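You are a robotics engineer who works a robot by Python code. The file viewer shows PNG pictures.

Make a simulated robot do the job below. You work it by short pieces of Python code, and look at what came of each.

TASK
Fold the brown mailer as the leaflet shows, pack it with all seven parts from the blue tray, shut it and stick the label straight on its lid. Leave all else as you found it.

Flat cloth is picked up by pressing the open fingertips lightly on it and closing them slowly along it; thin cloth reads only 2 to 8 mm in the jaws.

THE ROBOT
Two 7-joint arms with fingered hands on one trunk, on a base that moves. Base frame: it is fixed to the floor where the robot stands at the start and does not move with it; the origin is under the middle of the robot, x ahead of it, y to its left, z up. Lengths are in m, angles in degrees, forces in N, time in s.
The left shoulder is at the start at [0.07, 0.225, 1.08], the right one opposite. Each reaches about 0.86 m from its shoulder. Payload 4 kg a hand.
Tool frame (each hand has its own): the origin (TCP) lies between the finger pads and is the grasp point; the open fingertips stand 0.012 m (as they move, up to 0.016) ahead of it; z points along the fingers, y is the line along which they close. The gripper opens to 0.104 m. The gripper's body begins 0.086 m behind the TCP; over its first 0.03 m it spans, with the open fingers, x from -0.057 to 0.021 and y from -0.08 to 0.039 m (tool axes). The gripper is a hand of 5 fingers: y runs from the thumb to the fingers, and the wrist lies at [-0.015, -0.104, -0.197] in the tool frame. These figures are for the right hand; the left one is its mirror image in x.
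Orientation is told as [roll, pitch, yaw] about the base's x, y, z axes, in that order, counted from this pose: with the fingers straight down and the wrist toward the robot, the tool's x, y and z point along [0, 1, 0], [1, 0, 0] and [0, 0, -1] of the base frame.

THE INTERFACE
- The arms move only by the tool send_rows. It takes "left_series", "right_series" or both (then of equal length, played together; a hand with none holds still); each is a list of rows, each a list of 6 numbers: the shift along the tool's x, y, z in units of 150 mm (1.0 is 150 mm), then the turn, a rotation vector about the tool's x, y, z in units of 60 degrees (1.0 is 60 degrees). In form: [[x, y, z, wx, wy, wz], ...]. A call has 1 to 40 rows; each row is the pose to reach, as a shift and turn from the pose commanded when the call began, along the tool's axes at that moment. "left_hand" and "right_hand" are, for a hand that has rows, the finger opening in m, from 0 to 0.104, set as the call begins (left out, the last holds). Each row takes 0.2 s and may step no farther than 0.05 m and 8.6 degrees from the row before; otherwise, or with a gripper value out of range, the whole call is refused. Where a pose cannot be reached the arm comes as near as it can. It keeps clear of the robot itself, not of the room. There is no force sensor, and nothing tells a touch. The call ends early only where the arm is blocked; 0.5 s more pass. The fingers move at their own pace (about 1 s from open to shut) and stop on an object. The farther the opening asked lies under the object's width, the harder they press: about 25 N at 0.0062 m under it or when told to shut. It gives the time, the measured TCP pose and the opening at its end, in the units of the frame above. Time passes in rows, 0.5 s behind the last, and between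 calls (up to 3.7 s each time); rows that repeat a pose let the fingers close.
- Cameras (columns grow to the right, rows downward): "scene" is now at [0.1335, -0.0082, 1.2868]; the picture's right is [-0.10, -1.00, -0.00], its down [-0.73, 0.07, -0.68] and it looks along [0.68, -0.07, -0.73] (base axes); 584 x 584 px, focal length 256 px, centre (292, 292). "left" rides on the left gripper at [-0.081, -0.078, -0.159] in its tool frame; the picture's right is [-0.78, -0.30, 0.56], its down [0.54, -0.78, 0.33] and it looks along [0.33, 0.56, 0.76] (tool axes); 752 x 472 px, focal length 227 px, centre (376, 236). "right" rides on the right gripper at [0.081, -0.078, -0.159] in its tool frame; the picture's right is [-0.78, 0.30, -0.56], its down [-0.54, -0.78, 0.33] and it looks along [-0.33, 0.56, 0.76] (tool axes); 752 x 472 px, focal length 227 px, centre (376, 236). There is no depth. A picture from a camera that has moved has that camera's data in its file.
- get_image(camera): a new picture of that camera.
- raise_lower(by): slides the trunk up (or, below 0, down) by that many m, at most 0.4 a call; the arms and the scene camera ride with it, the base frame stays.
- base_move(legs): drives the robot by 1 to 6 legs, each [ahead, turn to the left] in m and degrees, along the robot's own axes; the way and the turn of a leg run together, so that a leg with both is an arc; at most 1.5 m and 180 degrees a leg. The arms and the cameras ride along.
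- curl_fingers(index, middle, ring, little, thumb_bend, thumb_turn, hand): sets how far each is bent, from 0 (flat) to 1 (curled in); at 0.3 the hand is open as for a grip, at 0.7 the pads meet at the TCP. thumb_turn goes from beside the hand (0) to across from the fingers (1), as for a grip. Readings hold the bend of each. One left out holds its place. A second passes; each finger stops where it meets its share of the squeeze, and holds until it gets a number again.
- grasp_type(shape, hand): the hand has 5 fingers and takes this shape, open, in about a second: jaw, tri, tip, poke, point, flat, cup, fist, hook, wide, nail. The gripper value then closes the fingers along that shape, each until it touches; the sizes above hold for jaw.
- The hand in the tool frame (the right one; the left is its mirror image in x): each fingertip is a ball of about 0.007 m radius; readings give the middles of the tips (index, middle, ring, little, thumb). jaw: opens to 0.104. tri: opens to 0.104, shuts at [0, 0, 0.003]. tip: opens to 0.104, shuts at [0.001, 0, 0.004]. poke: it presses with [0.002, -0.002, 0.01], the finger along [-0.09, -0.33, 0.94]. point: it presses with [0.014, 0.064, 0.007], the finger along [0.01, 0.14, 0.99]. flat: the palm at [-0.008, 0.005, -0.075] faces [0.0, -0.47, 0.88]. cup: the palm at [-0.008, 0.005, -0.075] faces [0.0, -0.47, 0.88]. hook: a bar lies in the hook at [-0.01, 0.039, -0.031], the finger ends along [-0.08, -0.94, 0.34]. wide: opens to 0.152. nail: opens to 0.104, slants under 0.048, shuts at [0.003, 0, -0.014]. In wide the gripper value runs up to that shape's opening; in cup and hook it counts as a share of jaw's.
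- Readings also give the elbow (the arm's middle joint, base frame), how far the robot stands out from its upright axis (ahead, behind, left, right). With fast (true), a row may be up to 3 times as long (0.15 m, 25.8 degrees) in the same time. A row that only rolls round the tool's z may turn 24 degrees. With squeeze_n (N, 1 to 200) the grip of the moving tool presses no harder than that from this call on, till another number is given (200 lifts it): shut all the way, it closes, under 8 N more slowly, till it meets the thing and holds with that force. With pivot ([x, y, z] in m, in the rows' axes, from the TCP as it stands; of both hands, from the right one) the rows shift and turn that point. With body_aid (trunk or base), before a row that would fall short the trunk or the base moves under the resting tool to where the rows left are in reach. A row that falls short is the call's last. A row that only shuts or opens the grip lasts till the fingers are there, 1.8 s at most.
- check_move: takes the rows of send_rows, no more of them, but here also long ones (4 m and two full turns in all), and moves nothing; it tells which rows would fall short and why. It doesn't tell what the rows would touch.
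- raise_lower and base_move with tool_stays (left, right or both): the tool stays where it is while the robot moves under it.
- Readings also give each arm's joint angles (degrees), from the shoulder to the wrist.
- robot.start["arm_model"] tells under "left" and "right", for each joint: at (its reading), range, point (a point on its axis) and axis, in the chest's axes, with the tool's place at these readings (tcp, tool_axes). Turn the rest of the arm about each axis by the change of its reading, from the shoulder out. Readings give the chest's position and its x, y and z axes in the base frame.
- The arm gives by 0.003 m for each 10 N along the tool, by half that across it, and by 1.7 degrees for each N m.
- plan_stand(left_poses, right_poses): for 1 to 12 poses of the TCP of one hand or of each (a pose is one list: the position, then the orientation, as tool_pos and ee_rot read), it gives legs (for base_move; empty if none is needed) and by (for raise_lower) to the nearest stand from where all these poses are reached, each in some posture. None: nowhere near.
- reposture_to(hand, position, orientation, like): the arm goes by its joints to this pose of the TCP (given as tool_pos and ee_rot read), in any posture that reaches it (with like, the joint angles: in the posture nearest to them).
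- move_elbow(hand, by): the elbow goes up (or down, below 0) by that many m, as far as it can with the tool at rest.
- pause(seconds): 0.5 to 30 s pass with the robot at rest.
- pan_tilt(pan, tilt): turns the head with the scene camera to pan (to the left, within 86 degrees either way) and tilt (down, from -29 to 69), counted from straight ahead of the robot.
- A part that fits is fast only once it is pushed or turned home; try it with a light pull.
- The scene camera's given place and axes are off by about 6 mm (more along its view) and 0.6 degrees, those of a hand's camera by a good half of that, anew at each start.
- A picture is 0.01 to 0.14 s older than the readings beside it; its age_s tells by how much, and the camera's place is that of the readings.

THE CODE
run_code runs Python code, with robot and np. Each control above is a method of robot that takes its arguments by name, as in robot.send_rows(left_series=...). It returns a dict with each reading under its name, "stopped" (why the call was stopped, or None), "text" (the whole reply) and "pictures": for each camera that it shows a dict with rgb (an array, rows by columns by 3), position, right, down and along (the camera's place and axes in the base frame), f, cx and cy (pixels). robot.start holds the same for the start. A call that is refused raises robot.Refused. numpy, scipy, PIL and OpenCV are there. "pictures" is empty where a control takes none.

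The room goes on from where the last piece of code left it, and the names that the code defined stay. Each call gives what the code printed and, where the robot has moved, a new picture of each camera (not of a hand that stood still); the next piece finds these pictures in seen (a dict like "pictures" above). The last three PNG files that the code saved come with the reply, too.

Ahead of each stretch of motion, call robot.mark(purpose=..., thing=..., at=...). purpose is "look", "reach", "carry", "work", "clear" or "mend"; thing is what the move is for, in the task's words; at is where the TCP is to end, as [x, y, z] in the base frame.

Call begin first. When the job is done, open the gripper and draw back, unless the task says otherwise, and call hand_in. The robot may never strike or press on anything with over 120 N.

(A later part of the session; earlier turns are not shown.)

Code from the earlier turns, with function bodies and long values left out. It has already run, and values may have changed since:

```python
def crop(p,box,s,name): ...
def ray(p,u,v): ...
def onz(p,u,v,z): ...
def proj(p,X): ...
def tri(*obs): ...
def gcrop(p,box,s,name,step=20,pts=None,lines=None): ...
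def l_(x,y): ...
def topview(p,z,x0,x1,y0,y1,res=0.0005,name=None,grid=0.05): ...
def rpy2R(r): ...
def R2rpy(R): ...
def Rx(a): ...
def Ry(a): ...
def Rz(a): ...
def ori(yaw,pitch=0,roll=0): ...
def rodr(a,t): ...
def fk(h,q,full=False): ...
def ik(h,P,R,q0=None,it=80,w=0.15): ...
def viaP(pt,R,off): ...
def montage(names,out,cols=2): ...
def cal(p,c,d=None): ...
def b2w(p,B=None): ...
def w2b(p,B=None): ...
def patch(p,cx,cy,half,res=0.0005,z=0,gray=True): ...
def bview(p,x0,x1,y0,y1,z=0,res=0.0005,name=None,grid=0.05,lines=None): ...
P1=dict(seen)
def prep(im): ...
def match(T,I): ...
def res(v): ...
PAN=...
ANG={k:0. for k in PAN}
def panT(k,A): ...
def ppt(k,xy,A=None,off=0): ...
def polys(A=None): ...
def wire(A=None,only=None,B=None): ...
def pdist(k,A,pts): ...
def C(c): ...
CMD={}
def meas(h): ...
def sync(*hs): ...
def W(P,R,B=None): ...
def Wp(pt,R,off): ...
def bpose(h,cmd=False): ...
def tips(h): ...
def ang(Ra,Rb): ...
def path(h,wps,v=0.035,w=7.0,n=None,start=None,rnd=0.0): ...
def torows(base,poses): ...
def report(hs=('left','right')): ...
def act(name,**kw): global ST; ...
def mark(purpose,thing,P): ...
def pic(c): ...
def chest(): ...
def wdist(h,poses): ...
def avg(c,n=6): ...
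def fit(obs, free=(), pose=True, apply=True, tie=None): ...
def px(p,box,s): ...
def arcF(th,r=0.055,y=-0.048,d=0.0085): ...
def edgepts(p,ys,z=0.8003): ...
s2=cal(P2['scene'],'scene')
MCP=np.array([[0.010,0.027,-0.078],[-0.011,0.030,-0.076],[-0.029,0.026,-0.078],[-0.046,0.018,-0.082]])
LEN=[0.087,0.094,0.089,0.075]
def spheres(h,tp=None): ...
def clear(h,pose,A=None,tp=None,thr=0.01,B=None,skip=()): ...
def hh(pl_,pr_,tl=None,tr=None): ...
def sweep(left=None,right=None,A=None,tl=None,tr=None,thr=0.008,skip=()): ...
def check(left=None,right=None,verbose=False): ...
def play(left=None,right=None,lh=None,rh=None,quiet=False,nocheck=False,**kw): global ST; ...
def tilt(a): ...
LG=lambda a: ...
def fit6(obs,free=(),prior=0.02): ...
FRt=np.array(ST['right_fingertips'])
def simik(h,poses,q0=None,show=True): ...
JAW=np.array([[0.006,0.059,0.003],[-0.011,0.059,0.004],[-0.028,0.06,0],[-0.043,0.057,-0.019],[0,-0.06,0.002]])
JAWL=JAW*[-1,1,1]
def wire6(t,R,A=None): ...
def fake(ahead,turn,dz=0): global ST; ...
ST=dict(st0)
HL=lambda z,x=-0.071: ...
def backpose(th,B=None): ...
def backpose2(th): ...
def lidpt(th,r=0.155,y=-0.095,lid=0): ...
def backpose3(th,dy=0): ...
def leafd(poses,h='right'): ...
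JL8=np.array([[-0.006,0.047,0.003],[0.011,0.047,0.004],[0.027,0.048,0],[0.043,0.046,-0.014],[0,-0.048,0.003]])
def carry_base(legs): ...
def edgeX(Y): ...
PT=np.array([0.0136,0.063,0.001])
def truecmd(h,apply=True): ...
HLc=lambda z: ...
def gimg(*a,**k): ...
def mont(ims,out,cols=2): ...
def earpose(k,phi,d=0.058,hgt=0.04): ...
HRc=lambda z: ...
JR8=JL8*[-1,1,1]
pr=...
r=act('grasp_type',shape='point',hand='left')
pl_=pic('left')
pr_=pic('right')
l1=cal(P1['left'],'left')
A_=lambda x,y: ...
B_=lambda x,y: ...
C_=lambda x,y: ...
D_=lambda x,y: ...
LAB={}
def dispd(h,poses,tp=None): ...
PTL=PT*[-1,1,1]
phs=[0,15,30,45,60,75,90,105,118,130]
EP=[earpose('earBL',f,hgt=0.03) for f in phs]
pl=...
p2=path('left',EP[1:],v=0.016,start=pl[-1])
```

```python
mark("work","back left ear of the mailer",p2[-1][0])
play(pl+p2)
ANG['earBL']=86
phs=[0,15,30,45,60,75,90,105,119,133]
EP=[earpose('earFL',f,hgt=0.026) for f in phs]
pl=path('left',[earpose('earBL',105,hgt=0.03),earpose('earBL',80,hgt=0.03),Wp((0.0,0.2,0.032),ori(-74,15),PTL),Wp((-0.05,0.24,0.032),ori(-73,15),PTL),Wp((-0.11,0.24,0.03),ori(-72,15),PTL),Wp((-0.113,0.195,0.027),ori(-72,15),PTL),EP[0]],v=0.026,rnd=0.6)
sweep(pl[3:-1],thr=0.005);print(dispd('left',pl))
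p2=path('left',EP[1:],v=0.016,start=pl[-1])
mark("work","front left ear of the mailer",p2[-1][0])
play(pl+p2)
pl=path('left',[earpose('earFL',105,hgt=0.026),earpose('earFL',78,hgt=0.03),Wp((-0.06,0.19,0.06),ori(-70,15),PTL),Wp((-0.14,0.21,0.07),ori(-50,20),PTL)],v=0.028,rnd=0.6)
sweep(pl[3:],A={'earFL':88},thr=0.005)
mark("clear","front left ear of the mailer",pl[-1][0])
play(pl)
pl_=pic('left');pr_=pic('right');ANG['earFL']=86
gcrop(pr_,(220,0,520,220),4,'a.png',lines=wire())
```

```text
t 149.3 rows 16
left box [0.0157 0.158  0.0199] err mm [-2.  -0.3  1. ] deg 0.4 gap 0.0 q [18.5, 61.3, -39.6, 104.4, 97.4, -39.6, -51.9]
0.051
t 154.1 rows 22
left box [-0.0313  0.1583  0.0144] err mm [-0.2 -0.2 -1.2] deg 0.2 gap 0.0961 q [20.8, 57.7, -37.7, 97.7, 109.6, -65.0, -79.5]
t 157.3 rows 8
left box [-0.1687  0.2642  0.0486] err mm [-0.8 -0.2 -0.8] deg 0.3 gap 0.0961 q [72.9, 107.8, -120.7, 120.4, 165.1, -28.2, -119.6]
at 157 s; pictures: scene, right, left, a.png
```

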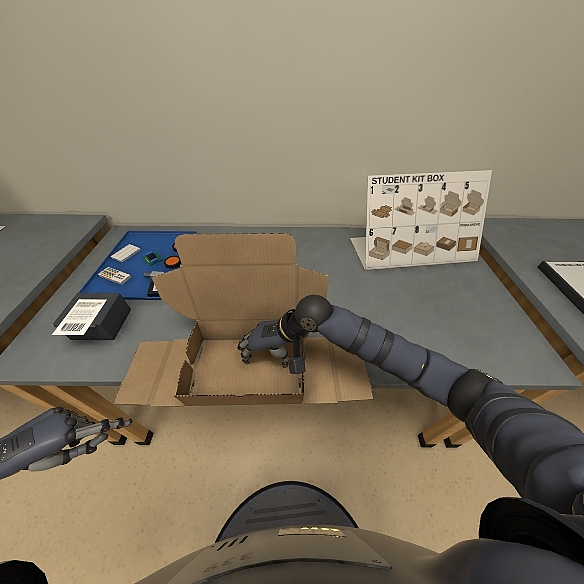

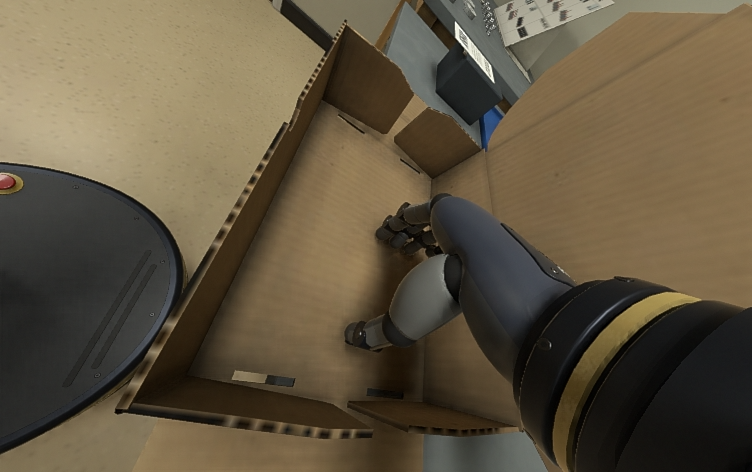

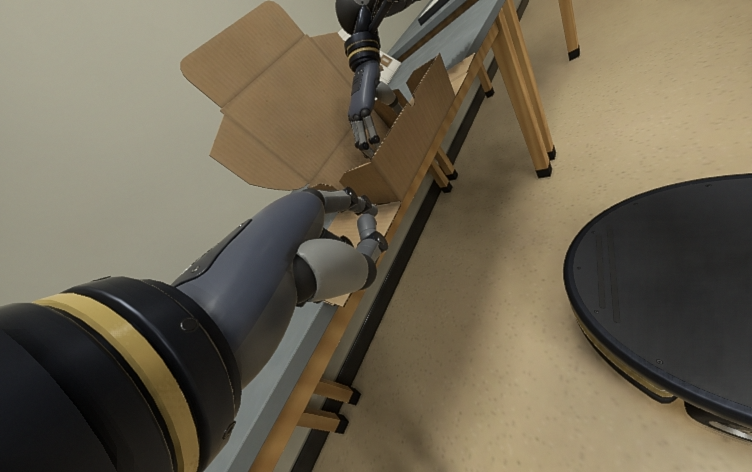

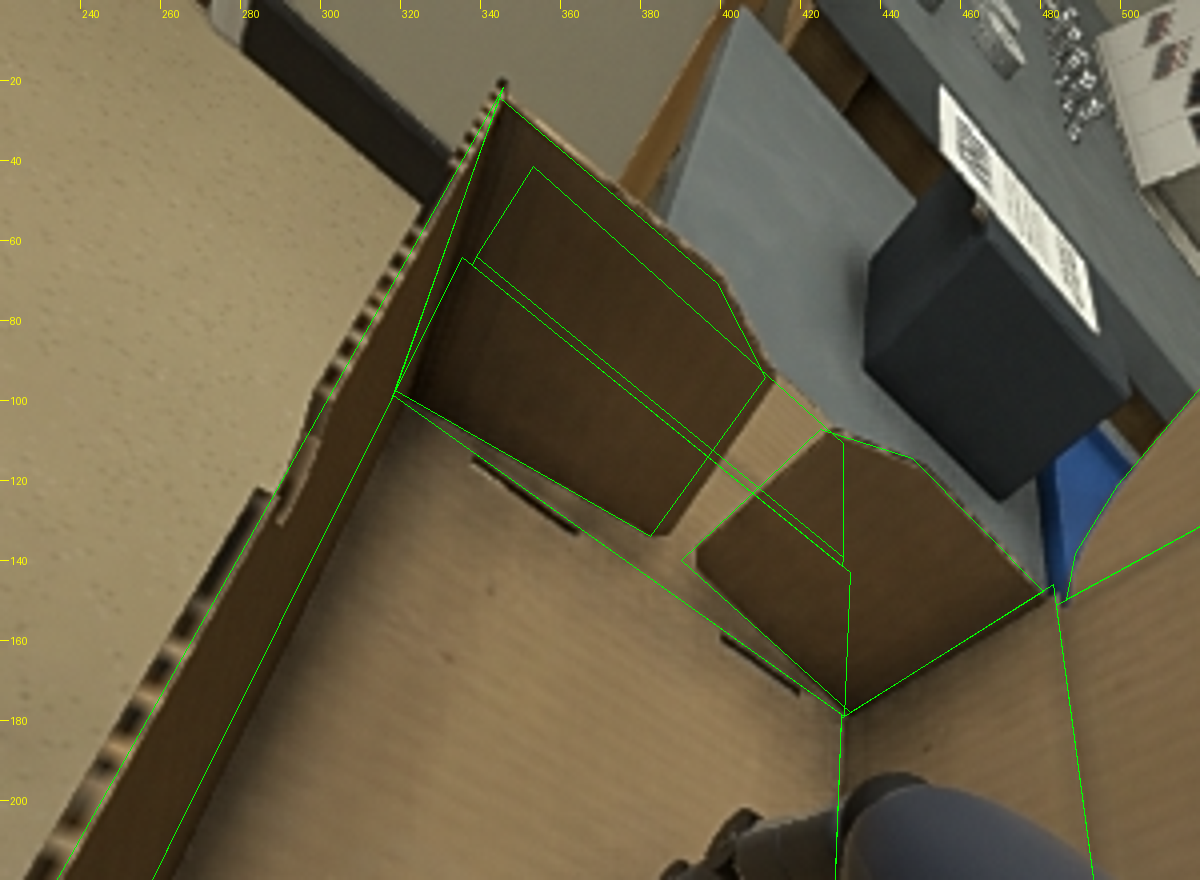

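```python
ANG.update(front=84.5,back=85.5,lid=-4)
print(ST['left_elbow'],w2b(ST['left_elbow']))
FLt=FRt*[-1,1,1];ITL=FLt[0]
def sidepose(s,th,X=-0.057,r=None,roll=0):
    n='L' if s>0 else 'R';r=r or np.interp(th,[0,15,45,90],[0.095,0.092,0.069,0.066])
    p=ppt('side'+n,(X,s*(0.132+r)),{'side'+n:th},-0.0085)
    R=Rx(s*np.interp(th,[0,30,90],[0,8,25]))@ori(-s*12,np.interp(th,[0,90],[34,28]))
    return Wp(p,R,FRt[0]*[-s,1,1])
pre=Wp((-0.135,0.235,-0.018),ori(-14,33),ITL)
c,A=chest();q1,e,m=ik('left',A.T@(pre[0]-c),A.T@pre[1],[-45,35,-15,115,22,-10,-15]);print(q1,e,m)
q0=np.array(ST['left_joint angles'])
for t in np.linspace(0,1,9):
    p,R,pts,_=fk('left',q0+(q1-q0)*t,True);P=(A@p+c,A@R);print(np.round(w2b(P[0]+P[1]@PTL),3),np.round(w2b(A@pts[3]+c),2),clear('left',P,thr=0.02))
SP=[sidepose(1,t) for t in (0,12,25,40,55,70,82,91)]
for t,P in zip((0,12,25,40,55,70,82,91),SP):print(t,clear('left',P,{'sideL':t},FLt,thr=0.005))
simik('left',SP,q1);
```

```text
[-0.0151, 0.2352, 1.2113] [-0.4811  0.4433  0.411 ]
[-57.4563  52.8577  -7.3874 104.5754  45.1055  31.8738  -9.6508] 3.092929092016578e-16 8.543657385309416
[-0.141  0.21   0.069] [-0.48  0.45  0.41] {}
[-0.138  0.225  0.018] [-0.44  0.46  0.42] {}
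[-0.122  0.222 -0.022] [-0.4   0.46  0.4 ] {}
[-0.1    0.202 -0.051] [-0.38  0.46  0.37] {'innerL:little': 1, 'innerL:ring': 8, 'innerL:middle': 17, 'sideL:index': 19, 'innerL:palm': 19}
[-0.08   0.175 -0.068] [-0.38  0.46  0.33] {'innerL:little': -7, 'innerL:ring': -4, 'innerL:palm': -3, 'sideL:palm': 2, 'sideL:middle': 4, 'stripL:palm': 4, 'innerL:middle': 5, 'stripL:middle': 6, 'stripL:ring': 7, 'sideL:ring': 12, 'sideL:index': 14, 'innerL:little_tip': 19}
[-0.069  0.158 -0.073] [-0.4   0.44  0.29] {'innerL:palm': -6, 'innerL:little': -4, 'stripL:palm': -2, 'innerL:ring': -1, 'sideL:palm': 0, 'stripL:ring': 0, 'sideL:ring': 2, 'sideL:middle': 4, 'stripL:middle': 8, 'innerL:middle': 10, 'stripL:little': 12, 'sideL:index': 17, 'sideL:little': 18}
[-0.073  0.163 -0.071] [-0.44  0.43  0.26] {'innerL:palm': 17, 'sideL:palm': 19, 'stripL:palm': 19, 'innerL:little': 19, 'innerL:ring': 20}
[-0.098  0.192 -0.065] [-0.5   0.41  0.25] {}
[-0.149  0.236 -0.056] [-0.55  0.38  0.27] {}
0 {'innerL:middle': -6, 'innerL:ring': -5, 'innerL:index': -3, 'innerL:middle_tip': -2, 'innerL:little': -2, 'innerL:ring_tip': -1, 'innerL:index_tip': 0, 'innerL:little_tip': 2, 'stripL:index_tip': 5}
12 {'innerL:index': -2, 'innerL:middle': -2, 'innerL:index_tip': 0, 'innerL:middle_tip': 1, 'innerL:ring': 2, 'stripL:index_tip': 3, 'stripL:index': 4}
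25 {'innerL:index': -2, 'stripL:index': -1, 'stripL:index_tip': 0, 'innerL:index_tip': 0, 'sideL:index_tip': 2, 'sideL:index': 3, 'innerL:middle': 3, 'innerL:middle_tip': 4}
40 {'sideL:index': -1, 'stripL:index': -1, 'sideL:index_tip': 0, 'innerL:index': 1, 'stripL:index_tip': 2}
55 {'sideL:index_tip': 0, 'sideL:index': 0, 'stripL:index': 1, 'innerL:index': 4}
70 {'sideL:index_tip': 0, 'sideL:index': 0, 'stripL:index': 2}
82 {'sideL:index_tip': 0, 'sideL:index': 1, 'stripL:index': 3}
91 {'earFL:index_tip': -1, 'earFL:index': 0, 'sideL:index_tip': 0, 'sideL:index': 1, 'front:index': 4, 'stripL:index': 4}
[-45.  49.  -7. 106.  49.  19. -13.] err 0 margin 21 elbow [-0.54  0.37  0.23]
[-50.  46.  -0. 112.  51.  12. -19.] err 0 margin 16 elbow [-0.56  0.36  0.23]
[-52.  39.   6. 119.  50.   3. -26.] err 0 margin 14 elbow [-0.58  0.33  0.22]
[-51.  28.  10. 125.  46.  -9. -32.] err 0 margin 15 elbow [-0.6   0.28  0.2 ]
[-50.  20.  13. 130.  40. -17. -35.] err 0 margin 14 elbow [-0.61  0.23  0.18]
[-49.  13.  13. 135.  33. -24. -38.] err 0 margin 9 elbow [-0.61  0.19  0.17]
[-49.   8.  11. 138.  26. -28. -39.] err 0 margin 6 elbow [-0.61  0.17  0.17]
[-49.   5.  10. 140.  21. -30. -40.] err 0 margin 4 elbow [-0.61  0.15  0.16]
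at 157 s; pictures: none, as the robot has not moved
```

```python
def sidepose(s,th,X0=-0.078):
    n='L' if s>0 else 'R';r=np.interp(th,[0,20,50,90],[0.112,0.105,0.07,0.064]);X=np.interp(th,[0,25,55,90],[X0,X0+0.004,-0.05,-0.04])
    p=ppt('side'+n,(X,s*(0.132+r)),{'side'+n:th},-0.0085)
    R=ori(-s*74,np.interp(th,[0,25,55,90],[40,36,26,20]))
    return Wp(p,R,FRt[1]*[-s,1,1])
ths=(0,10,22,35,50,65,80,91)
SP=[sidepose(1,t) for t in ths]
for t,P in zip(ths,SP):print(t,clear('left',P,{'sideL':t},FLt,thr=0.008))
MTL=FLt[1]
pl=path('left',[Wp((-0.13,0.27,0.07),ori(-70,25),MTL),Wp((-0.145,0.26,-0.02),ori(-74,38),MTL),Wp((-0.085,0.245,-0.02),ori(-74,40),MTL)],v=0.028,rnd=0.6)
sweep(pl,tl=FLt,thr=0.008);p2=path('left',SP,v=0.018,start=pl[-1]);print(dispd('left',pl+p2,FLt),check(pl+p2,verbose=True),wdist('left',pl+p2).max())
simik('left',(pl+p2)[::2]);
```

```text
0 {'innerL:middle': 0, 'innerL:middle_tip': 0, 'innerL:ring_tip': 2, 'innerL:ring': 2, 'innerL:little': 6, 'innerL:little_tip': 7}
10 {'innerL:middle_tip': 0, 'innerL:middle': 2, 'innerL:ring_tip': 4, 'innerL:ring': 6}
22 {'innerL:middle_tip': 0, 'innerL:middle': 3, 'innerL:ring_tip': 7}
35 {'innerL:middle_tip': 0, 'stripL:middle_tip': 1, 'sideL:middle_tip': 4, 'innerL:middle': 4, 'stripL:index_tip': 7, 'innerL:index_tip': 7, 'stripL:middle': 8}
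50 {'sideL:middle_tip': 0, 'sideL:index_tip': 4, 'stripL:middle_tip': 4, 'sideL:middle': 6, 'stripL:index_tip': 6, 'stripL:middle': 6}
65 {'sideL:middle_tip': 0, 'sideL:index_tip': 5, 'stripL:middle_tip': 6, 'sideL:middle': 7, 'stripL:index_tip': 8, 'stripL:middle': 8}
80 {'sideL:middle_tip': 0, 'sideL:index_tip': 5, 'sideL:middle': 8, 'stripL:middle_tip': 8}
91 {'earFL:middle_tip': -3, 'sideL:middle_tip': 0, 'earFL:index_tip': 4, 'earFL:middle': 5, 'sideL:index_tip': 5}
CHECK ['left hand would fall short: row 6, 7, 8, 9, 10, 11, 12, 13, 14, 15, 16, 17, 18, 19 (row 6: joint 2, 3 at its end (1 is at the shoulder); short by 0.019 m and 2.0 degrees; another posture of the arm reaches the last pose; with body_aid the robot looks for a place from which the rows are in reach)']
0.106 False 0.6035307437383235
[  83.  106. -128.  112.  161.  -39. -119.] err 0 margin 3 elbow [-0.48  0.45  0.39]
[  95.   98. -142.   93.  164.  -59. -130.] err 10 margin 0 elbow [-0.43  0.46  0.38]
[  33.   84.  -92.   76.  164.  -70. -145.] err 77 margin 0 elbow [-0.37  0.46  0.35]
[  -1.   68.  -47.   61.  164.  -81. -141.] err 0 margin 0 elbow [-0.39  0.43  0.26]
[   2.   56.  -34.   50.  150.  -88. -135.] err 0 margin 14 elbow [-0.37  0.4   0.2 ]
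[   4.   52.  -25.   51.  141.  -89. -127.] err 0 margin 23 elbow [-0.36  0.39  0.19]
[  -5.   55.  -15.   66.  138.  -84. -119.] err 0 margin 26 elbow [-0.39  0.4   0.2 ]
[ -11.   57.   -8.   79.  132.  -76. -110.] err 0 margin 32 elbow [-0.41  0.41  0.21]
[-12.  59.  -6.  91. 124. -68. -98.] err 0 margin 40 elbow [-0.41  0.41  0.23]
[-10.  61.  -8. 100. 117. -63. -87.] err 0 margin 44 elbow [-0.41  0.42  0.23]
at 157 s; pictures: scene
```

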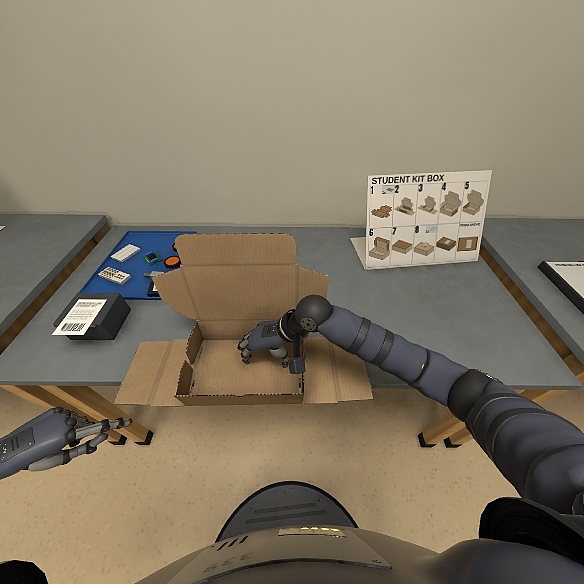

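```python
mark("reach","left side wall of the mailer",SP[0][0])
r=act('move_elbow',hand='left',by=-0.2);print(r['left_joint angles'],w2b(r['left_elbow']));report()
r=act('grasp_type',shape='flat',hand='left');print(r['left_fingertips'])
truecmd('left');truecmd('right',False)
pl=path('left',[Wp((-0.135,0.26,0.06),ori(-70,27),MTL),Wp((-0.145,0.255,-0.02),ori(-74,38),MTL),Wp((-0.085,0.245,-0.02),ori(-74,40),MTL)],v=0.028,rnd=0.6)
sweep(pl,thr=0.008);p2=path('left',SP,v=0.018,start=pl[-1]);print(check(pl+p2,verbose=True))
```

```text
[133.0, 142.0, -142.9, 120.1, 104.4, -64.6, -73.4] [-0.5637  0.333   0.2155]
left box [-0.1689  0.2639  0.0483] err mm [-1.1 -0.5 -1.1] deg 0.2 gap 0.0961 q [133.0, 142.0, -142.9, 120.1, 104.4, -64.6, -73.4]
right box [ 0.0128 -0.0432  0.0139] err mm [2.8 1.8 7.9] deg 0.6 gap 0.0768 q [37.8, 23.6, -58.3, 102.1, 55.0, -65.6, -17.3]
[[-0.0115, 0.0951, -0.0223], [0.0109, 0.0993, -0.0116], [0.0326, 0.0893, -0.0157], [0.0562, 0.0674, -0.0284], [-0.0421, 0.0562, -0.0474]]
left true cmd - mine, mm [-1.2 -1.  -0.7] spread [0.1 0.4 0.6]
right true cmd - mine, mm [-0.3  0.1 -0.5] spread [0.8 0.5 0.4]
CHECK ['left hand would fall short: row 5, 6, 7, 8, 9, 10, 11, 12, 13, 14, 15, 16, 17, 18 (row 5: joint 2, 3 at its end (1 is at the shoulder); short by 0.02 m and 2.0 degrees; another posture of the arm reaches the last pose; with body_aid the robot looks for a place from which the rows are in reach)']
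False
at 160 s; pictures: scene
```

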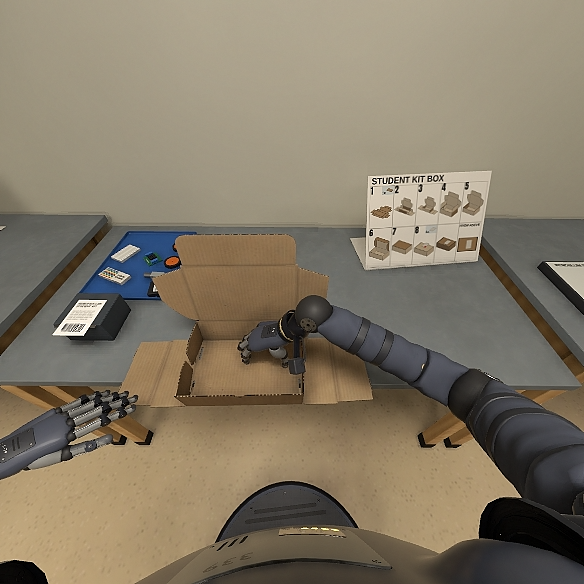

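```python
c,A=chest();q0=np.array(ST['left_joint angles'])
for tgt in [Wp((-0.16,0.26,0.06),ori(-70,27),MTL),Wp((-0.18,0.26,0.04),ori(-74,30),MTL),Wp((-0.17,0.26,-0.02),ori(-74,38),MTL)]:
    q1,e,m=ik('left',A.T@(tgt[0]-c),A.T@tgt[1],[-10,55,-15,80,130,-75,-110],w=0.02);print(q1,e,m)
    for t in np.linspace(0,1,9):
        p,R,pts,_=fk('left',q0+(q1-q0)*t,True);P=(A@p+c,A@R);print(np.round(w2b(P[0]+P[1]@MTL),3),np.round(w2b(A@pts[3]+c),2),clear('left',P,thr=0.02),dispd('left',[P]))
```

```text
[ -41.8643   54.2201   24.2906   88.3768  128.1996  -81.0594 -109.9121] 2.4272878279673484e-16 24.13573565892102
[-0.101  0.201  0.101] [-0.57  0.33  0.21] {} 0.172
[-0.153  0.304  0.094] [-0.58  0.38  0.31] {} 0.183
[-0.161  0.354  0.118] [-0.55  0.42  0.4 ] {} 0.189
[-0.135  0.347  0.132] [-0.48  0.45  0.43] {} 0.161
[-0.105  0.3    0.126] [-0.42  0.46  0.42] {} 0.126
[-0.09  0.24  0.11] [-0.38  0.46  0.38] {} 0.133
[-0.092  0.2    0.096] [-0.38  0.45  0.31] {} 0.123
[-0.111  0.205  0.08 ] [-0.43  0.43  0.26] {} 0.134
[-0.16  0.26  0.06] [-0.51  0.4   0.25] {} 0.18
[ -37.3094   55.26     16.3501   81.0758  130.6648  -85.2078 -117.8929] 2.24564036525564e-16 28.690576903544084
[-0.101  0.201  0.101] [-0.57  0.33  0.21] {} 0.172
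[-0.156  0.304  0.09 ] [-0.58  0.38  0.31] {} 0.185
[-0.169  0.358  0.111] [-0.55  0.42  0.39] {} 0.195
[-0.147  0.36   0.126] [-0.48  0.44  0.43] {} 0.168
[-0.118  0.321  0.12 ] [-0.42  0.46  0.42] {} 0.129
[-0.103  0.266  0.101] [-0.38  0.46  0.38] {} 0.122
[-0.106  0.224  0.082] [-0.38  0.45  0.32] {} 0.116
[-0.128  0.22   0.062] [-0.42  0.43  0.26] {} 0.137
[-0.18  0.26  0.04] [-0.49  0.4   0.24] {} 0.197
[ -15.9276   48.0852   -0.5576   56.94    129.1108  -94.9026 -129.1214] 3.659210674550316e-16 20.097385380790016
[-0.101  0.201  0.101] [-0.57  0.33  0.21] {} 0.172
[-0.153  0.312  0.081] [-0.57  0.38  0.3 ] {} 0.18
[-0.165  0.381  0.101] [-0.54  0.42  0.38] {} 0.189
[-0.139  0.399  0.12 ] [-0.47  0.45  0.41] {} 0.161
[-0.102  0.373  0.116] [-0.41  0.46  0.41] {} 0.115
[-0.077  0.325  0.093] [-0.36  0.46  0.36] {} 0.075
[-0.077  0.278  0.06 ] [-0.34  0.45  0.3 ] {} 0.075
[-0.106  0.254  0.022] [-0.37  0.42  0.23] {'innerL:ring_tip': 3, 'innerL:ring': 6, 'innerL:little_tip': 6, 'innerL:little': 11, 'innerL:middle_tip': 18, 'innerL:middle': 20} 0.109
[-0.17  0.26 -0.02] [-0.44  0.38  0.18] {} 0.187
at 160 s; pictures: none, as the robot has not moved
```

```python
tgt=Wp((-0.18,0.26,0.04),ori(-74,30),MTL);q1,e,m=ik('left',A.T@(tgt[0]-c),A.T@tgt[1],[-10,55,-15,80,130,-75,-110],w=0.02)
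mark("mend","left side wall of the mailer",tgt[0])
r=act('reposture_to',hand='left',position=[float(x) for x in tgt[0]],orientation=[float(x) for x in R2rpy(tgt[1])],like=[float(x) for x in q1]);CMD['left']=tgt
report();truecmd('left');truecmd('right',False);print(ST['left_fingertips'])
pl=path('left',[Wp((-0.15,0.255,-0.018),ori(-74,38),MTL),Wp((-0.085,0.245,-0.02),ori(-74,40),MTL)],v=0.028,rnd=0.6)
sweep(pl,thr=0.008);p2=path('left',SP,v=0.018,start=pl[-1]);print(check(pl+p2,verbose=True))
gcrop(pic('right'),(100,0,560,472),2.2,'b.png',lines=wire())
```

```text
left box [-0.2138  0.3365 -0.0297] err mm [-0.7  0.3  0.2] deg 0.2 gap 0.0003 q [-37.3, 55.5, 16.1, 80.7, 131.0, -85.1, -118.5]
right box [ 0.0128 -0.0432  0.0139] err mm [2.8 1.8 7.9] deg 0.6 gap 0.0768 q [37.7, 23.5, -58.2, 102.1, 55.0, -65.6, -17.4]
left true cmd - mine, mm [0.1 0.3 0.4] spread [0.4 0.3 0.5]
right true cmd - mine, mm [-0.3  0.2 -0.6] spread [0.8 0.5 0.3]
[[-0.0124, 0.0965, -0.0251], [0.0106, 0.1058, -0.0183], [0.0329, 0.0975, -0.0236], [0.0549, 0.0759, -0.0362], [-0.0403, 0.0562, -0.0467]]
CHECK ['every row is in reach']
True
at 166 s; pictures: scene, left, b.png
```

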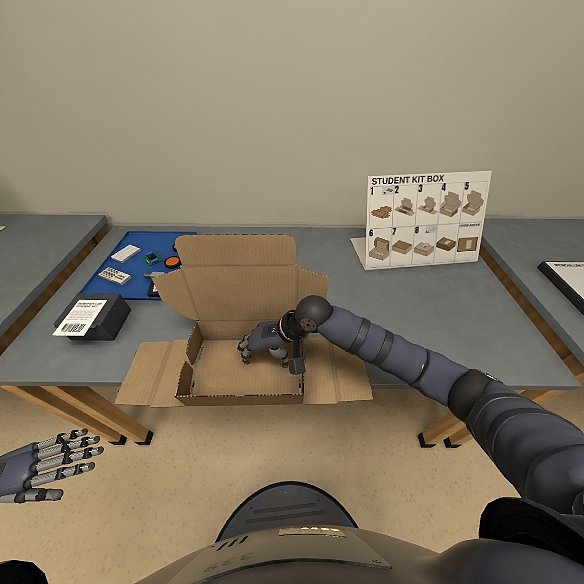

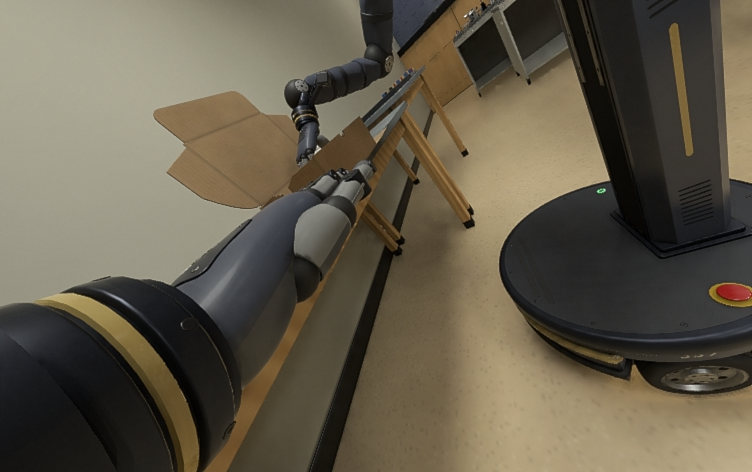

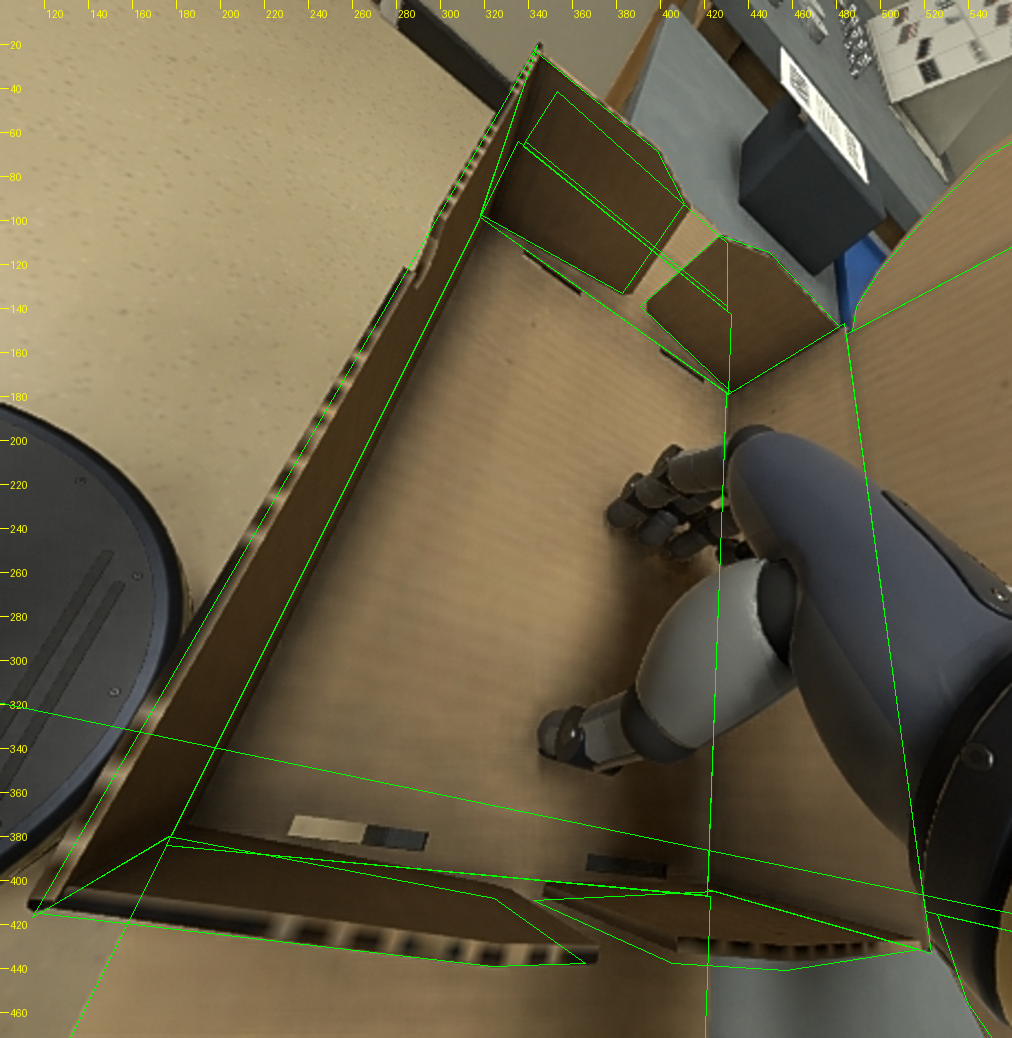

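```python
import inspect
print(MCP,LEN)
print(JAW,JAWL,FRt,FLt,MTL,PT,PTL)
for p in pl+p2:
    print(np.round(w2b(p[0]),3), np.round(R2rpy(p[1]),0), np.round(w2b(p[0]+p[1]@MTL),3))
check(left=pl+p2,verbose=True)
```

```text
[[ 0.01   0.027 -0.078]
 [-0.011  0.03  -0.076]
 [-0.029  0.026 -0.078]
 [-0.046  0.018 -0.082]] [0.087, 0.094, 0.089, 0.075]
[[ 0.006  0.059  0.003]
 [-0.011  0.059  0.004]
 [-0.028  0.06   0.   ]
 [-0.043  0.057 -0.019]
 [ 0.    -0.06   0.002]] [[-0.006  0.059  0.003]
 [ 0.011  0.059  0.004]
 [ 0.028  0.06   0.   ]
 [ 0.043  0.057 -0.019]
 [-0.    -0.06   0.002]] [[ 0.0114  0.0959 -0.0234]
 [-0.0108  0.1062 -0.0194]
 [-0.033   0.098  -0.0238]
 [-0.0553  0.0748 -0.0364]
 [ 0.0482  0.0525 -0.0475]] [[-0.0114  0.0959 -0.0234]
 [ 0.0108  0.1062 -0.0194]
 [ 0.033   0.098  -0.0238]
 [ 0.0553  0.0748 -0.0364]
 [-0.0482  0.0525 -0.0475]] [ 0.0108  0.1062 -0.0194] [0.0136 0.063  0.001 ] [-0.0136  0.063   0.001 ]
[-0.203  0.332 -0.051] [  0. -32. -62.] [-0.171  0.258  0.022]
[-0.193  0.327 -0.072] [  0. -35. -62.] [-0.161  0.257  0.004]
[-0.181  0.322 -0.092] [  0. -37. -62.] [-0.151  0.255 -0.012]
[-0.162  0.317 -0.1  ] [ -0. -39. -62.] [-0.132  0.252 -0.019]
[-0.138  0.313 -0.102] [ -0. -39. -62.] [-0.108  0.249 -0.019]
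[-0.114  0.308 -0.103] [ -0. -40. -62.] [-0.085  0.245 -0.02 ]
[-0.107  0.307 -0.087] [  0. -40. -62.] [-0.078  0.243 -0.005]
[-0.106  0.306 -0.07 ] [  0. -38. -62.] [-0.076  0.24   0.011]
[-0.106  0.3   -0.053] [  0. -37. -62.] [-0.075  0.233  0.026]
[-0.102  0.291 -0.039] [  0. -35. -62.] [-0.071  0.221  0.037]
[-0.097  0.279 -0.028] [  0. -32. -62.] [-0.065  0.205  0.045]
[-0.09   0.266 -0.019] [  0. -29. -62.] [-0.056  0.188  0.049]
[-0.084  0.254 -0.007] [  0. -25. -62.] [-0.049  0.173  0.056]
[-0.08   0.242  0.004] [  0. -23. -62.] [-0.044  0.157  0.062]
[-0.076  0.226  0.011] [  0. -20. -62.] [-0.04   0.139  0.065]
CHECK ['every row is in reach']
at 166 s; pictures: scene
```

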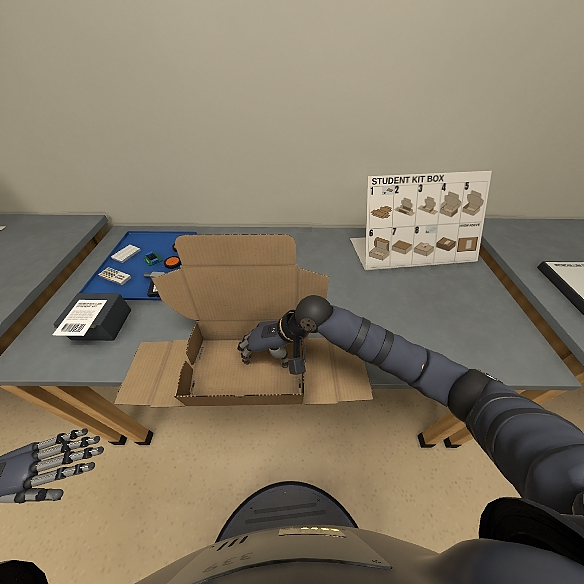

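```python
mark("work","left side wall of the mailer",p2[-1][0])
r=play(pl+p2)
s=pic('scene');l=pic('left');rr=pic('right')
gcrop(s,(90,220,400,440),3,'a.png',lines=wire({'sideL':91}))
```

```text
t 169.6 rows 15
left box [-0.0774  0.2256  0.0137] err mm [-1.4 -0.3  2.9] deg 2.0 gap 0.0003 q [-11.7, 57.3, -3.2, 99.5, 115.0, -66.7, -87.3]
at 170 s; pictures: scene, left, a.png
```

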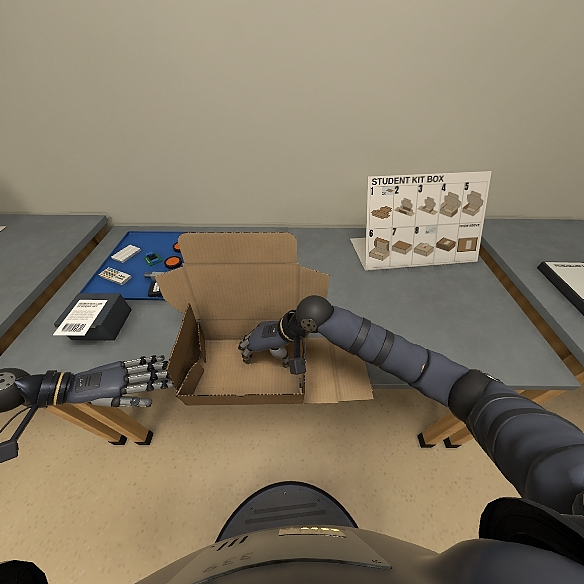

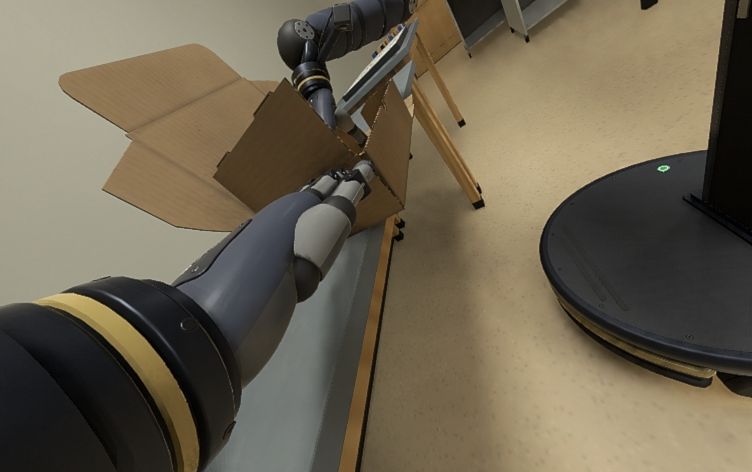

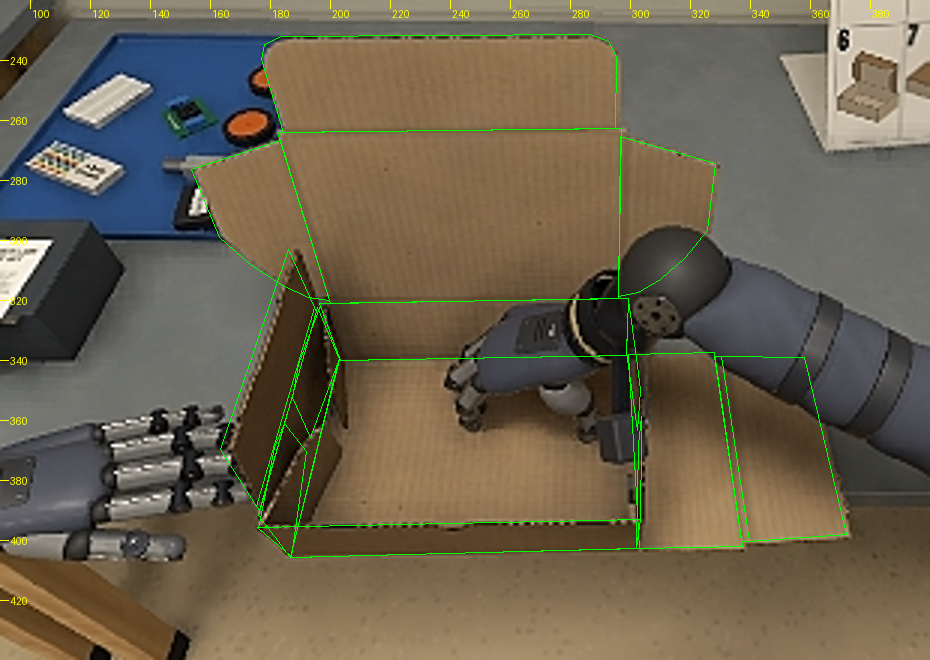

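```python
gcrop(rr,(0,0,752,472),1.6,'a.png',step=50)
s=avg('scene') if 'avg' in globals() else s
gcrop(s,(150,290,230,420),8,'b.png',step=10)
print({k:PAN[k] for k in ['earFL','earBL','sideL','stripL','innerL']})
```

```text
{'earFL': ('front', (0, 0.13), (0, 1), [(-0.0895, 0.13), (-0.0895, 0.211), (-0.146, 0.211), (-0.157, 0.188), (-0.161, 0.13)]), 'earBL': ('back', (0, 0.13), (0, 1), [(0.0905, 0.13), (0.0905, 0.211), (0.147, 0.211), (0.159, 0.188), (0.162, 0.13)]), 'sideL': ('floor', (0, 0.132), (0, 1), [(-0.0865, 0.132), (0.088, 0.132), (0.088, 0.211), (-0.0865, 0.211)]), 'stripL': ('sideL', (0, 0.211), (0, 1), [(-0.083, 0.211), (0.084, 0.211), (0.084, 0.217), (-0.083, 0.217)]), 'innerL': ('stripL', (0, 0.217), (0, 1), [(-0.083, 0.217), (0.084, 0.217), (0.081, 0.293), (-0.079, 0.293)])}
at 170 s; pictures: a.png, b.png
```

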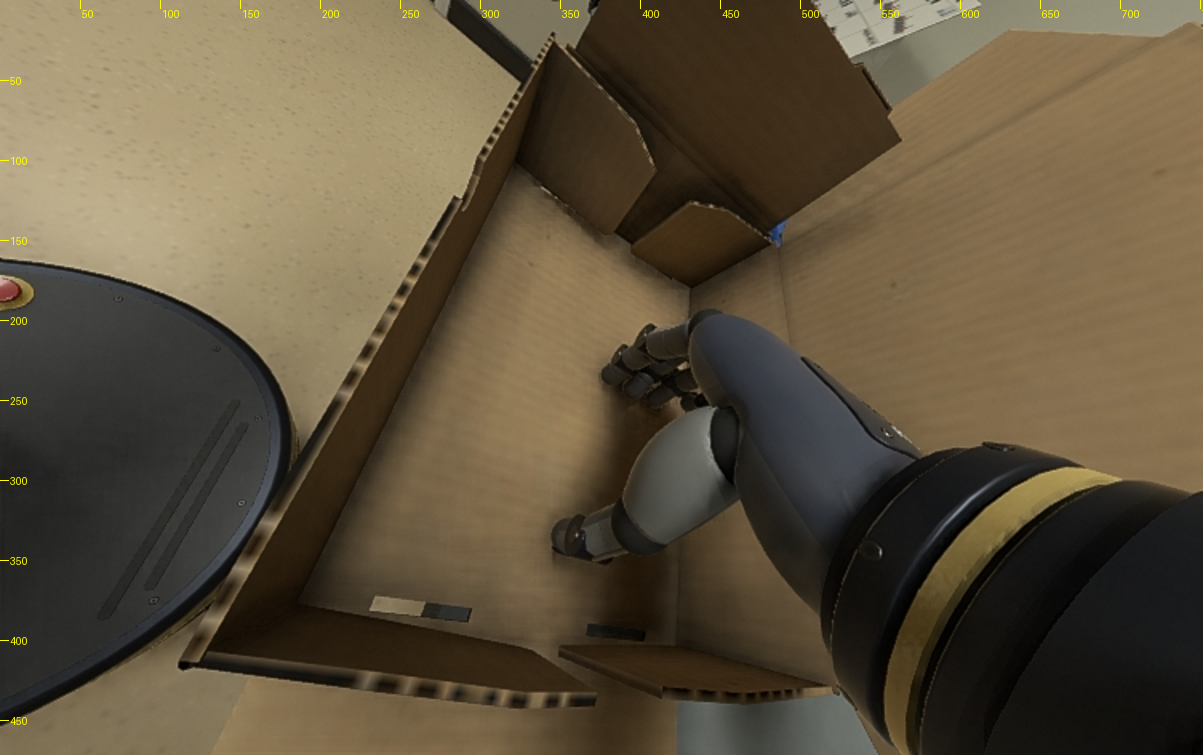

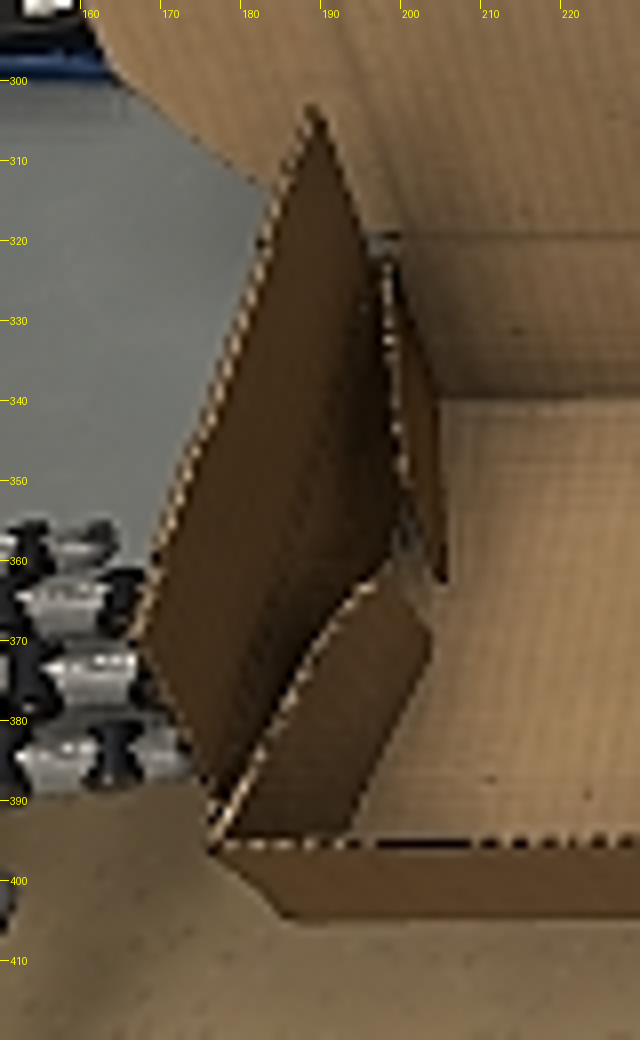

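```python
RL=ori(-74,20)
l1=path('left',[Wp((-0.045,0.205,0.078),RL,MTL)+(0.025,),Wp((-0.045,0.255,0.14),ori(-76,14),MTL),W((-0.01,0.30,0.185),ori(-80,6)),W((0.0,0.23,0.195),ori(-80,4))],v=0.04,rnd=0.8)
Rr=ori(74,34)
r1=[CMD['right']]*3+path('right',[HRc(0.10),W((-0.05,-0.17,0.115),ori(78,8)),W((-0.19,-0.31,0.04),ori(74,24)),Wp((-0.17,-0.258,0.022),Rr,FRt[1])],v=0.045,rnd=0.8)
print(len(l1),len(r1))
ths=[93,85,72,62]+[58]*30
sweep(l1,r1,A=[{'sideL':t} for t in ths],tl=FLt,tr=JR8)
print(dispd('left',l1,FLt), wdist('right',r1).round(2), wdist('left',l1).round(2))
check(l1,r1,True)
X0R=-0.088
pr=path('right',[Wp((-0.15,-0.255,-0.018),ori(74,39),FRt[1]),Wp((X0R-0.004,-0.245,-0.021),ori(74,40),FRt[1])],start=r1[-1],v=0.025,rnd=0.6)
THS=[0,8,17,27,38,50,62,76,91]
SPR=[sidepose(-1,t,X0R) for t in THS]
for t,p in zip([0]*len(pr)+THS,pr+SPR):
    print(t,np.round(w2b(p[0]),3),clear('right',p,{'sideR':t},FRt,0.006))
qs=simik('right',r1[3::2]+pr+SPR)
```

```text
10 16
0 L {} R {'floor:middle_tip': -7, 'floor:thumb_tip': -7, 'floor:index_tip': -6, 'table:middle_tip': -5, 'table:index_tip': -4, 'table:thumb_tip': -4, 'floor:ring_tip': -3, 'table:ring_tip': -1, 'floor:index': 1, 'floor:middle': 1, 'table:middle': 3, 'floor:thumb': 4, 'table:index': 4, 'floor:ring': 5, 'table:thumb': 7, 'table:ring': 7} 
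1 L {} R {'floor:middle_tip': -7, 'floor:thumb_tip': -7, 'floor:index_tip': -6, 'table:middle_tip': -5, 'table:index_tip': -4, 'table:thumb_tip': -4, 'floor:ring_tip': -3, 'table:ring_tip': -1, 'floor:index': 1, 'floor:middle': 1, 'table:middle': 3, 'floor:thumb': 4, 'table:index': 4, 'floor:ring': 5, 'table:thumb': 7, 'table:ring': 7} 
2 L {} R {'floor:middle_tip': -7, 'floor:thumb_tip': -7, 'floor:index_tip': -6, 'table:middle_tip': -5, 'table:index_tip': -4, 'table:thumb_tip': -4, 'floor:ring_tip': -3, 'table:ring_tip': -1, 'floor:index': 1, 'floor:middle': 1, 'table:middle': 3, 'floor:thumb': 4, 'table:index': 4, 'floor:ring': 5, 'table:thumb': 7, 'table:ring': 7} 
0.095 [0.44 0.44 0.44 0.42 0.4  0.38 0.35 0.32 0.29 0.28 0.27 0.27 0.29 0.32 0.37 0.42] [0.45 0.47 0.47 0.47 0.47 0.47 0.47 0.46 0.45 0.43]
CHECK ['every row is in reach']
0 [-0.192 -0.325 -0.073] {}
0 [-0.182 -0.321 -0.092] {}
0 [-0.165 -0.317 -0.101] {}
0 [-0.143 -0.313 -0.103] {}
0 [-0.121 -0.308 -0.104] {}
0 [-0.117 -0.307 -0.09 ] {'innerR:ring': 2, 'innerR:ring_tip': 2, 'innerR:middle_tip': 2, 'table:little_tip': 2, 'innerR:middle': 5, 'table:little': 5}
8 [-0.117 -0.306 -0.074] {'table:little_tip': 1, 'innerR:middle_tip': 2, 'innerR:ring_tip': 4, 'innerR:middle': 4, 'table:little': 4, 'innerR:ring': 5}
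17 [-0.116 -0.303 -0.056] {'innerR:middle_tip': 1, 'innerR:middle': 4}
27 [-0.113 -0.292 -0.04 ] {'innerR:middle_tip': 0, 'innerR:middle': 4}
38 [-0.102 -0.278 -0.026] {'stripR:middle_tip': 0, 'innerR:middle_tip': 0, 'sideR:middle_tip': 2, 'innerR:middle': 5, 'stripR:middle': 6}
50 [-0.089 -0.262 -0.017] {'sideR:middle_tip': 0, 'sideR:index_tip': 4, 'stripR:middle_tip': 4, 'sideR:middle': 6, 'stripR:middle': 6}
62 [-0.083 -0.253 -0.005] {'sideR:middle_tip': 0, 'sideR:index_tip': 5, 'stripR:middle_tip': 5}
76 [-0.079 -0.241  0.005] {'sideR:middle_tip': 0, 'sideR:index_tip': 5}
91 [-0.076 -0.226  0.011] {'earFR:middle_tip': -3, 'sideR:middle_tip': 0, 'earFR:index_tip': 4, 'earFR:middle': 5, 'sideR:index_tip': 5}
[ 41.  24. -58. 105.  57. -70. -14.] err 0 margin 39 elbow [-0.13 -0.42  0.17]
[ 44.  30. -54. 115.  63. -73. -10.] err 0 margin 29 elbow [-0.13 -0.45  0.19]
[ 34.  48. -47. 128.  70. -64. -13.] err 0 margin 16 elbow [-0.19 -0.54  0.21]
[ 16.  68. -40. 136.  77. -44. -24.] err 0 margin 8 elbow [-0.27 -0.61  0.27]
[ -4.  90. -43. 137. 120. -13. -75.] err 0 margin 7 elbow [-0.31 -0.65  0.39]
[  49.   95. -112.  127.  164.  -24. -152.] err 76 margin 0 elbow [-0.34 -0.65  0.4 ]
[  -5.   81.  -67.  103.  164.  -45. -166.] err 119 margin 0 elbow [-0.32 -0.64  0.33]
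[ -38.   63.  -20.  100.  159.  -47. -141.] err 0 margin 5 elbow [-0.41 -0.61  0.26]
[ -36.   52.  -13.   94.  145.  -55. -132.] err 0 margin 19 elbow [-0.44 -0.58  0.22]
[ -32.   44.   -8.   90.  136.  -60. -126.] err 0 margin 28 elbow [-0.44 -0.55  0.19]
[ -29.   40.   -5.   88.  129.  -64. -120.] err 0 margin 35 elbow [-0.44 -0.53  0.16]
[ -24.   36.   -3.   86.  124.  -67. -117.] err 0 margin 40 elbow [-0.43 -0.52  0.15]
[ -25.   34.    1.   88.  121.  -68. -113.] err 0 margin 41 elbow [-0.43 -0.51  0.14]
[ -27.   34.    4.   93.  117.  -68. -108.] err 0 margin 39 elbow [-0.44 -0.51  0.15]
[ -29.   34.    6.   99.  114.  -67. -103.] err 0 margin 37 elbow [-0.45 -0.51  0.15]
[-29.  34.   7. 104. 110. -65. -97.] err 0 margin 37 elbow [-0.45 -0.51  0.15]
[-28.  35.   5. 109. 104. -62. -88.] err 0 margin 35 elbow [-0.44 -0.51  0.15]
[-24.  37.   1. 113.  97. -58. -79.] err 0 margin 31 elbow [-0.42 -0.52  0.15]
[-22.  39.  -1. 117.  92. -57. -71.] err 0 margin 27 elbow [-0.41 -0.53  0.15]
[-19.  40.  -4. 120.  87. -56. -64.] err 0 margin 24 elbow [-0.4  -0.53  0.15]
[-16.  41.  -8. 122.  81. -56. -57.] err 0 margin 22 elbow [-0.38 -0.53  0.15]
at 170 s; pictures: scene
```

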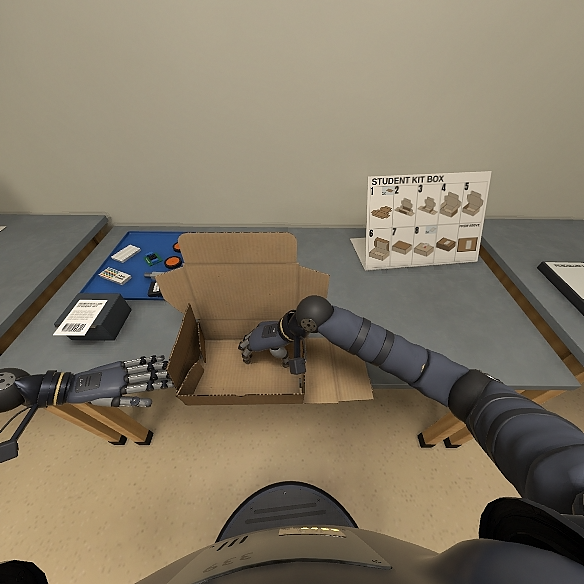

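```python
def tryR(wps,v=0.045):
    r_=path('right',wps,v=v,rnd=0.8)
    qs=np.array(simik('right',r_,show=False))
    print('n',len(r_),'q6',qs[:,5].round(),'maxstep',np.abs(np.diff(qs,axis=0)).max(0).round(),'last',qs[-1].round(),'wd',wdist('right',r_).min().round(2))
    for i,p in enumerate(r_[2:]):
        c_=clear('right',p,None,JR8,0.008)
        if c_:print(i+2,c_)
    return r_
endR=Wp((-0.16,-0.258,0.01),ori(76,36),FRt[1])
print(w2b(endR[0]))
ra=tryR([HRc(0.09),W((0.0,-0.15,0.10),ori(84,18)),W((-0.04,-0.26,0.075),ori(86,34)),W((-0.14,-0.32,0.03),ori(84,38)),endR])
rb=tryR([HRc(0.09),W((-0.03,-0.14,0.10),ori(88,22)),W((-0.10,-0.23,0.07),ori(90,40)),W((-0.17,-0.31,0.0),ori(84,42)),endR])
rc=tryR([HRc(0.095),W((-0.08,-0.10,0.10),ori(88,20)),W((-0.16,-0.17,0.05),ori(88,34)),W((-0.19,-0.28,-0.03),ori(80,38)),endR])
```

```text
[-0.1885 -0.3277 -0.0681]
n 13 q6 [-70. -72. -66. -59. -53. -50. -52. -56. -59. -64. -68. -70. -72.] maxstep [13.  9. 11.  5. 15.  7. 17.] last [ -40.   32.   12.  100.  116.  -72. -111.] wd 0.37
n 13 q6 [-70. -72. -67. -60. -54. -49. -48. -53. -57. -62. -69. -71. -70.] maxstep [15.  7. 11.  5. 15.  7. 19.] last [ -40.   34.   11.  100.  117.  -70. -112.] wd 0.36
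3 {'earFR:thumb_tip': 7}
n 13 q6 [-70. -73. -68. -61. -54. -44. -35. -31. -34. -40. -49. -57. -63.] maxstep [15.  7. 12.  7. 20. 10. 26.] last [ -42.   41.    5.  100.  125.  -63. -116.] wd 0.31
3 {'earFR:thumb_tip': 5}
4 {'earFR:thumb_tip': -1}
at 170 s; pictures: none, as the robot has not moved
```

```python
r1=[CMD['right']]*3+ra
sweep(l1,r1[3:]*0+r1,A=[{'sideL':t} for t in ths],tl=FLt,tr=JR8,skip=('floor',),thr=-0.006)
mark("reach","right side panel of the mailer (left hand takes over the floor)",r1[-1][0])
r=play(l1,r1)
act('grasp_type',shape='jaw',hand='left');act('grasp_type',shape='flat',hand='right')
s=avg('scene');l=avg('left');rr=avg('right')
gcrop(s,(90,220,400,440),3,'a.png',lines=wire({'sideL':58}))
gcrop(l,(0,0,752,472),1.5,'b.png',step=50,lines=wire({'sideL':58}))
```

```text
t 174.0 rows 16
left box [-0.0004  0.2283  0.1949] err mm [-0.4 -1.7 -0.1] deg 0.2 gap 0.0003 q [35.6, 61.5, -20.8, 103.5, 105.4, -89.0, -53.8]
right box [-0.19   -0.3277 -0.0667] err mm [-1.4  0.   1.4] deg 0.4 gap 0.0802 q [-43.4, 46.7, 1.5, 101.0, 131.2, -58.8, -120.2]
at 176 s; pictures: scene, right, left, a.png, b.png
```

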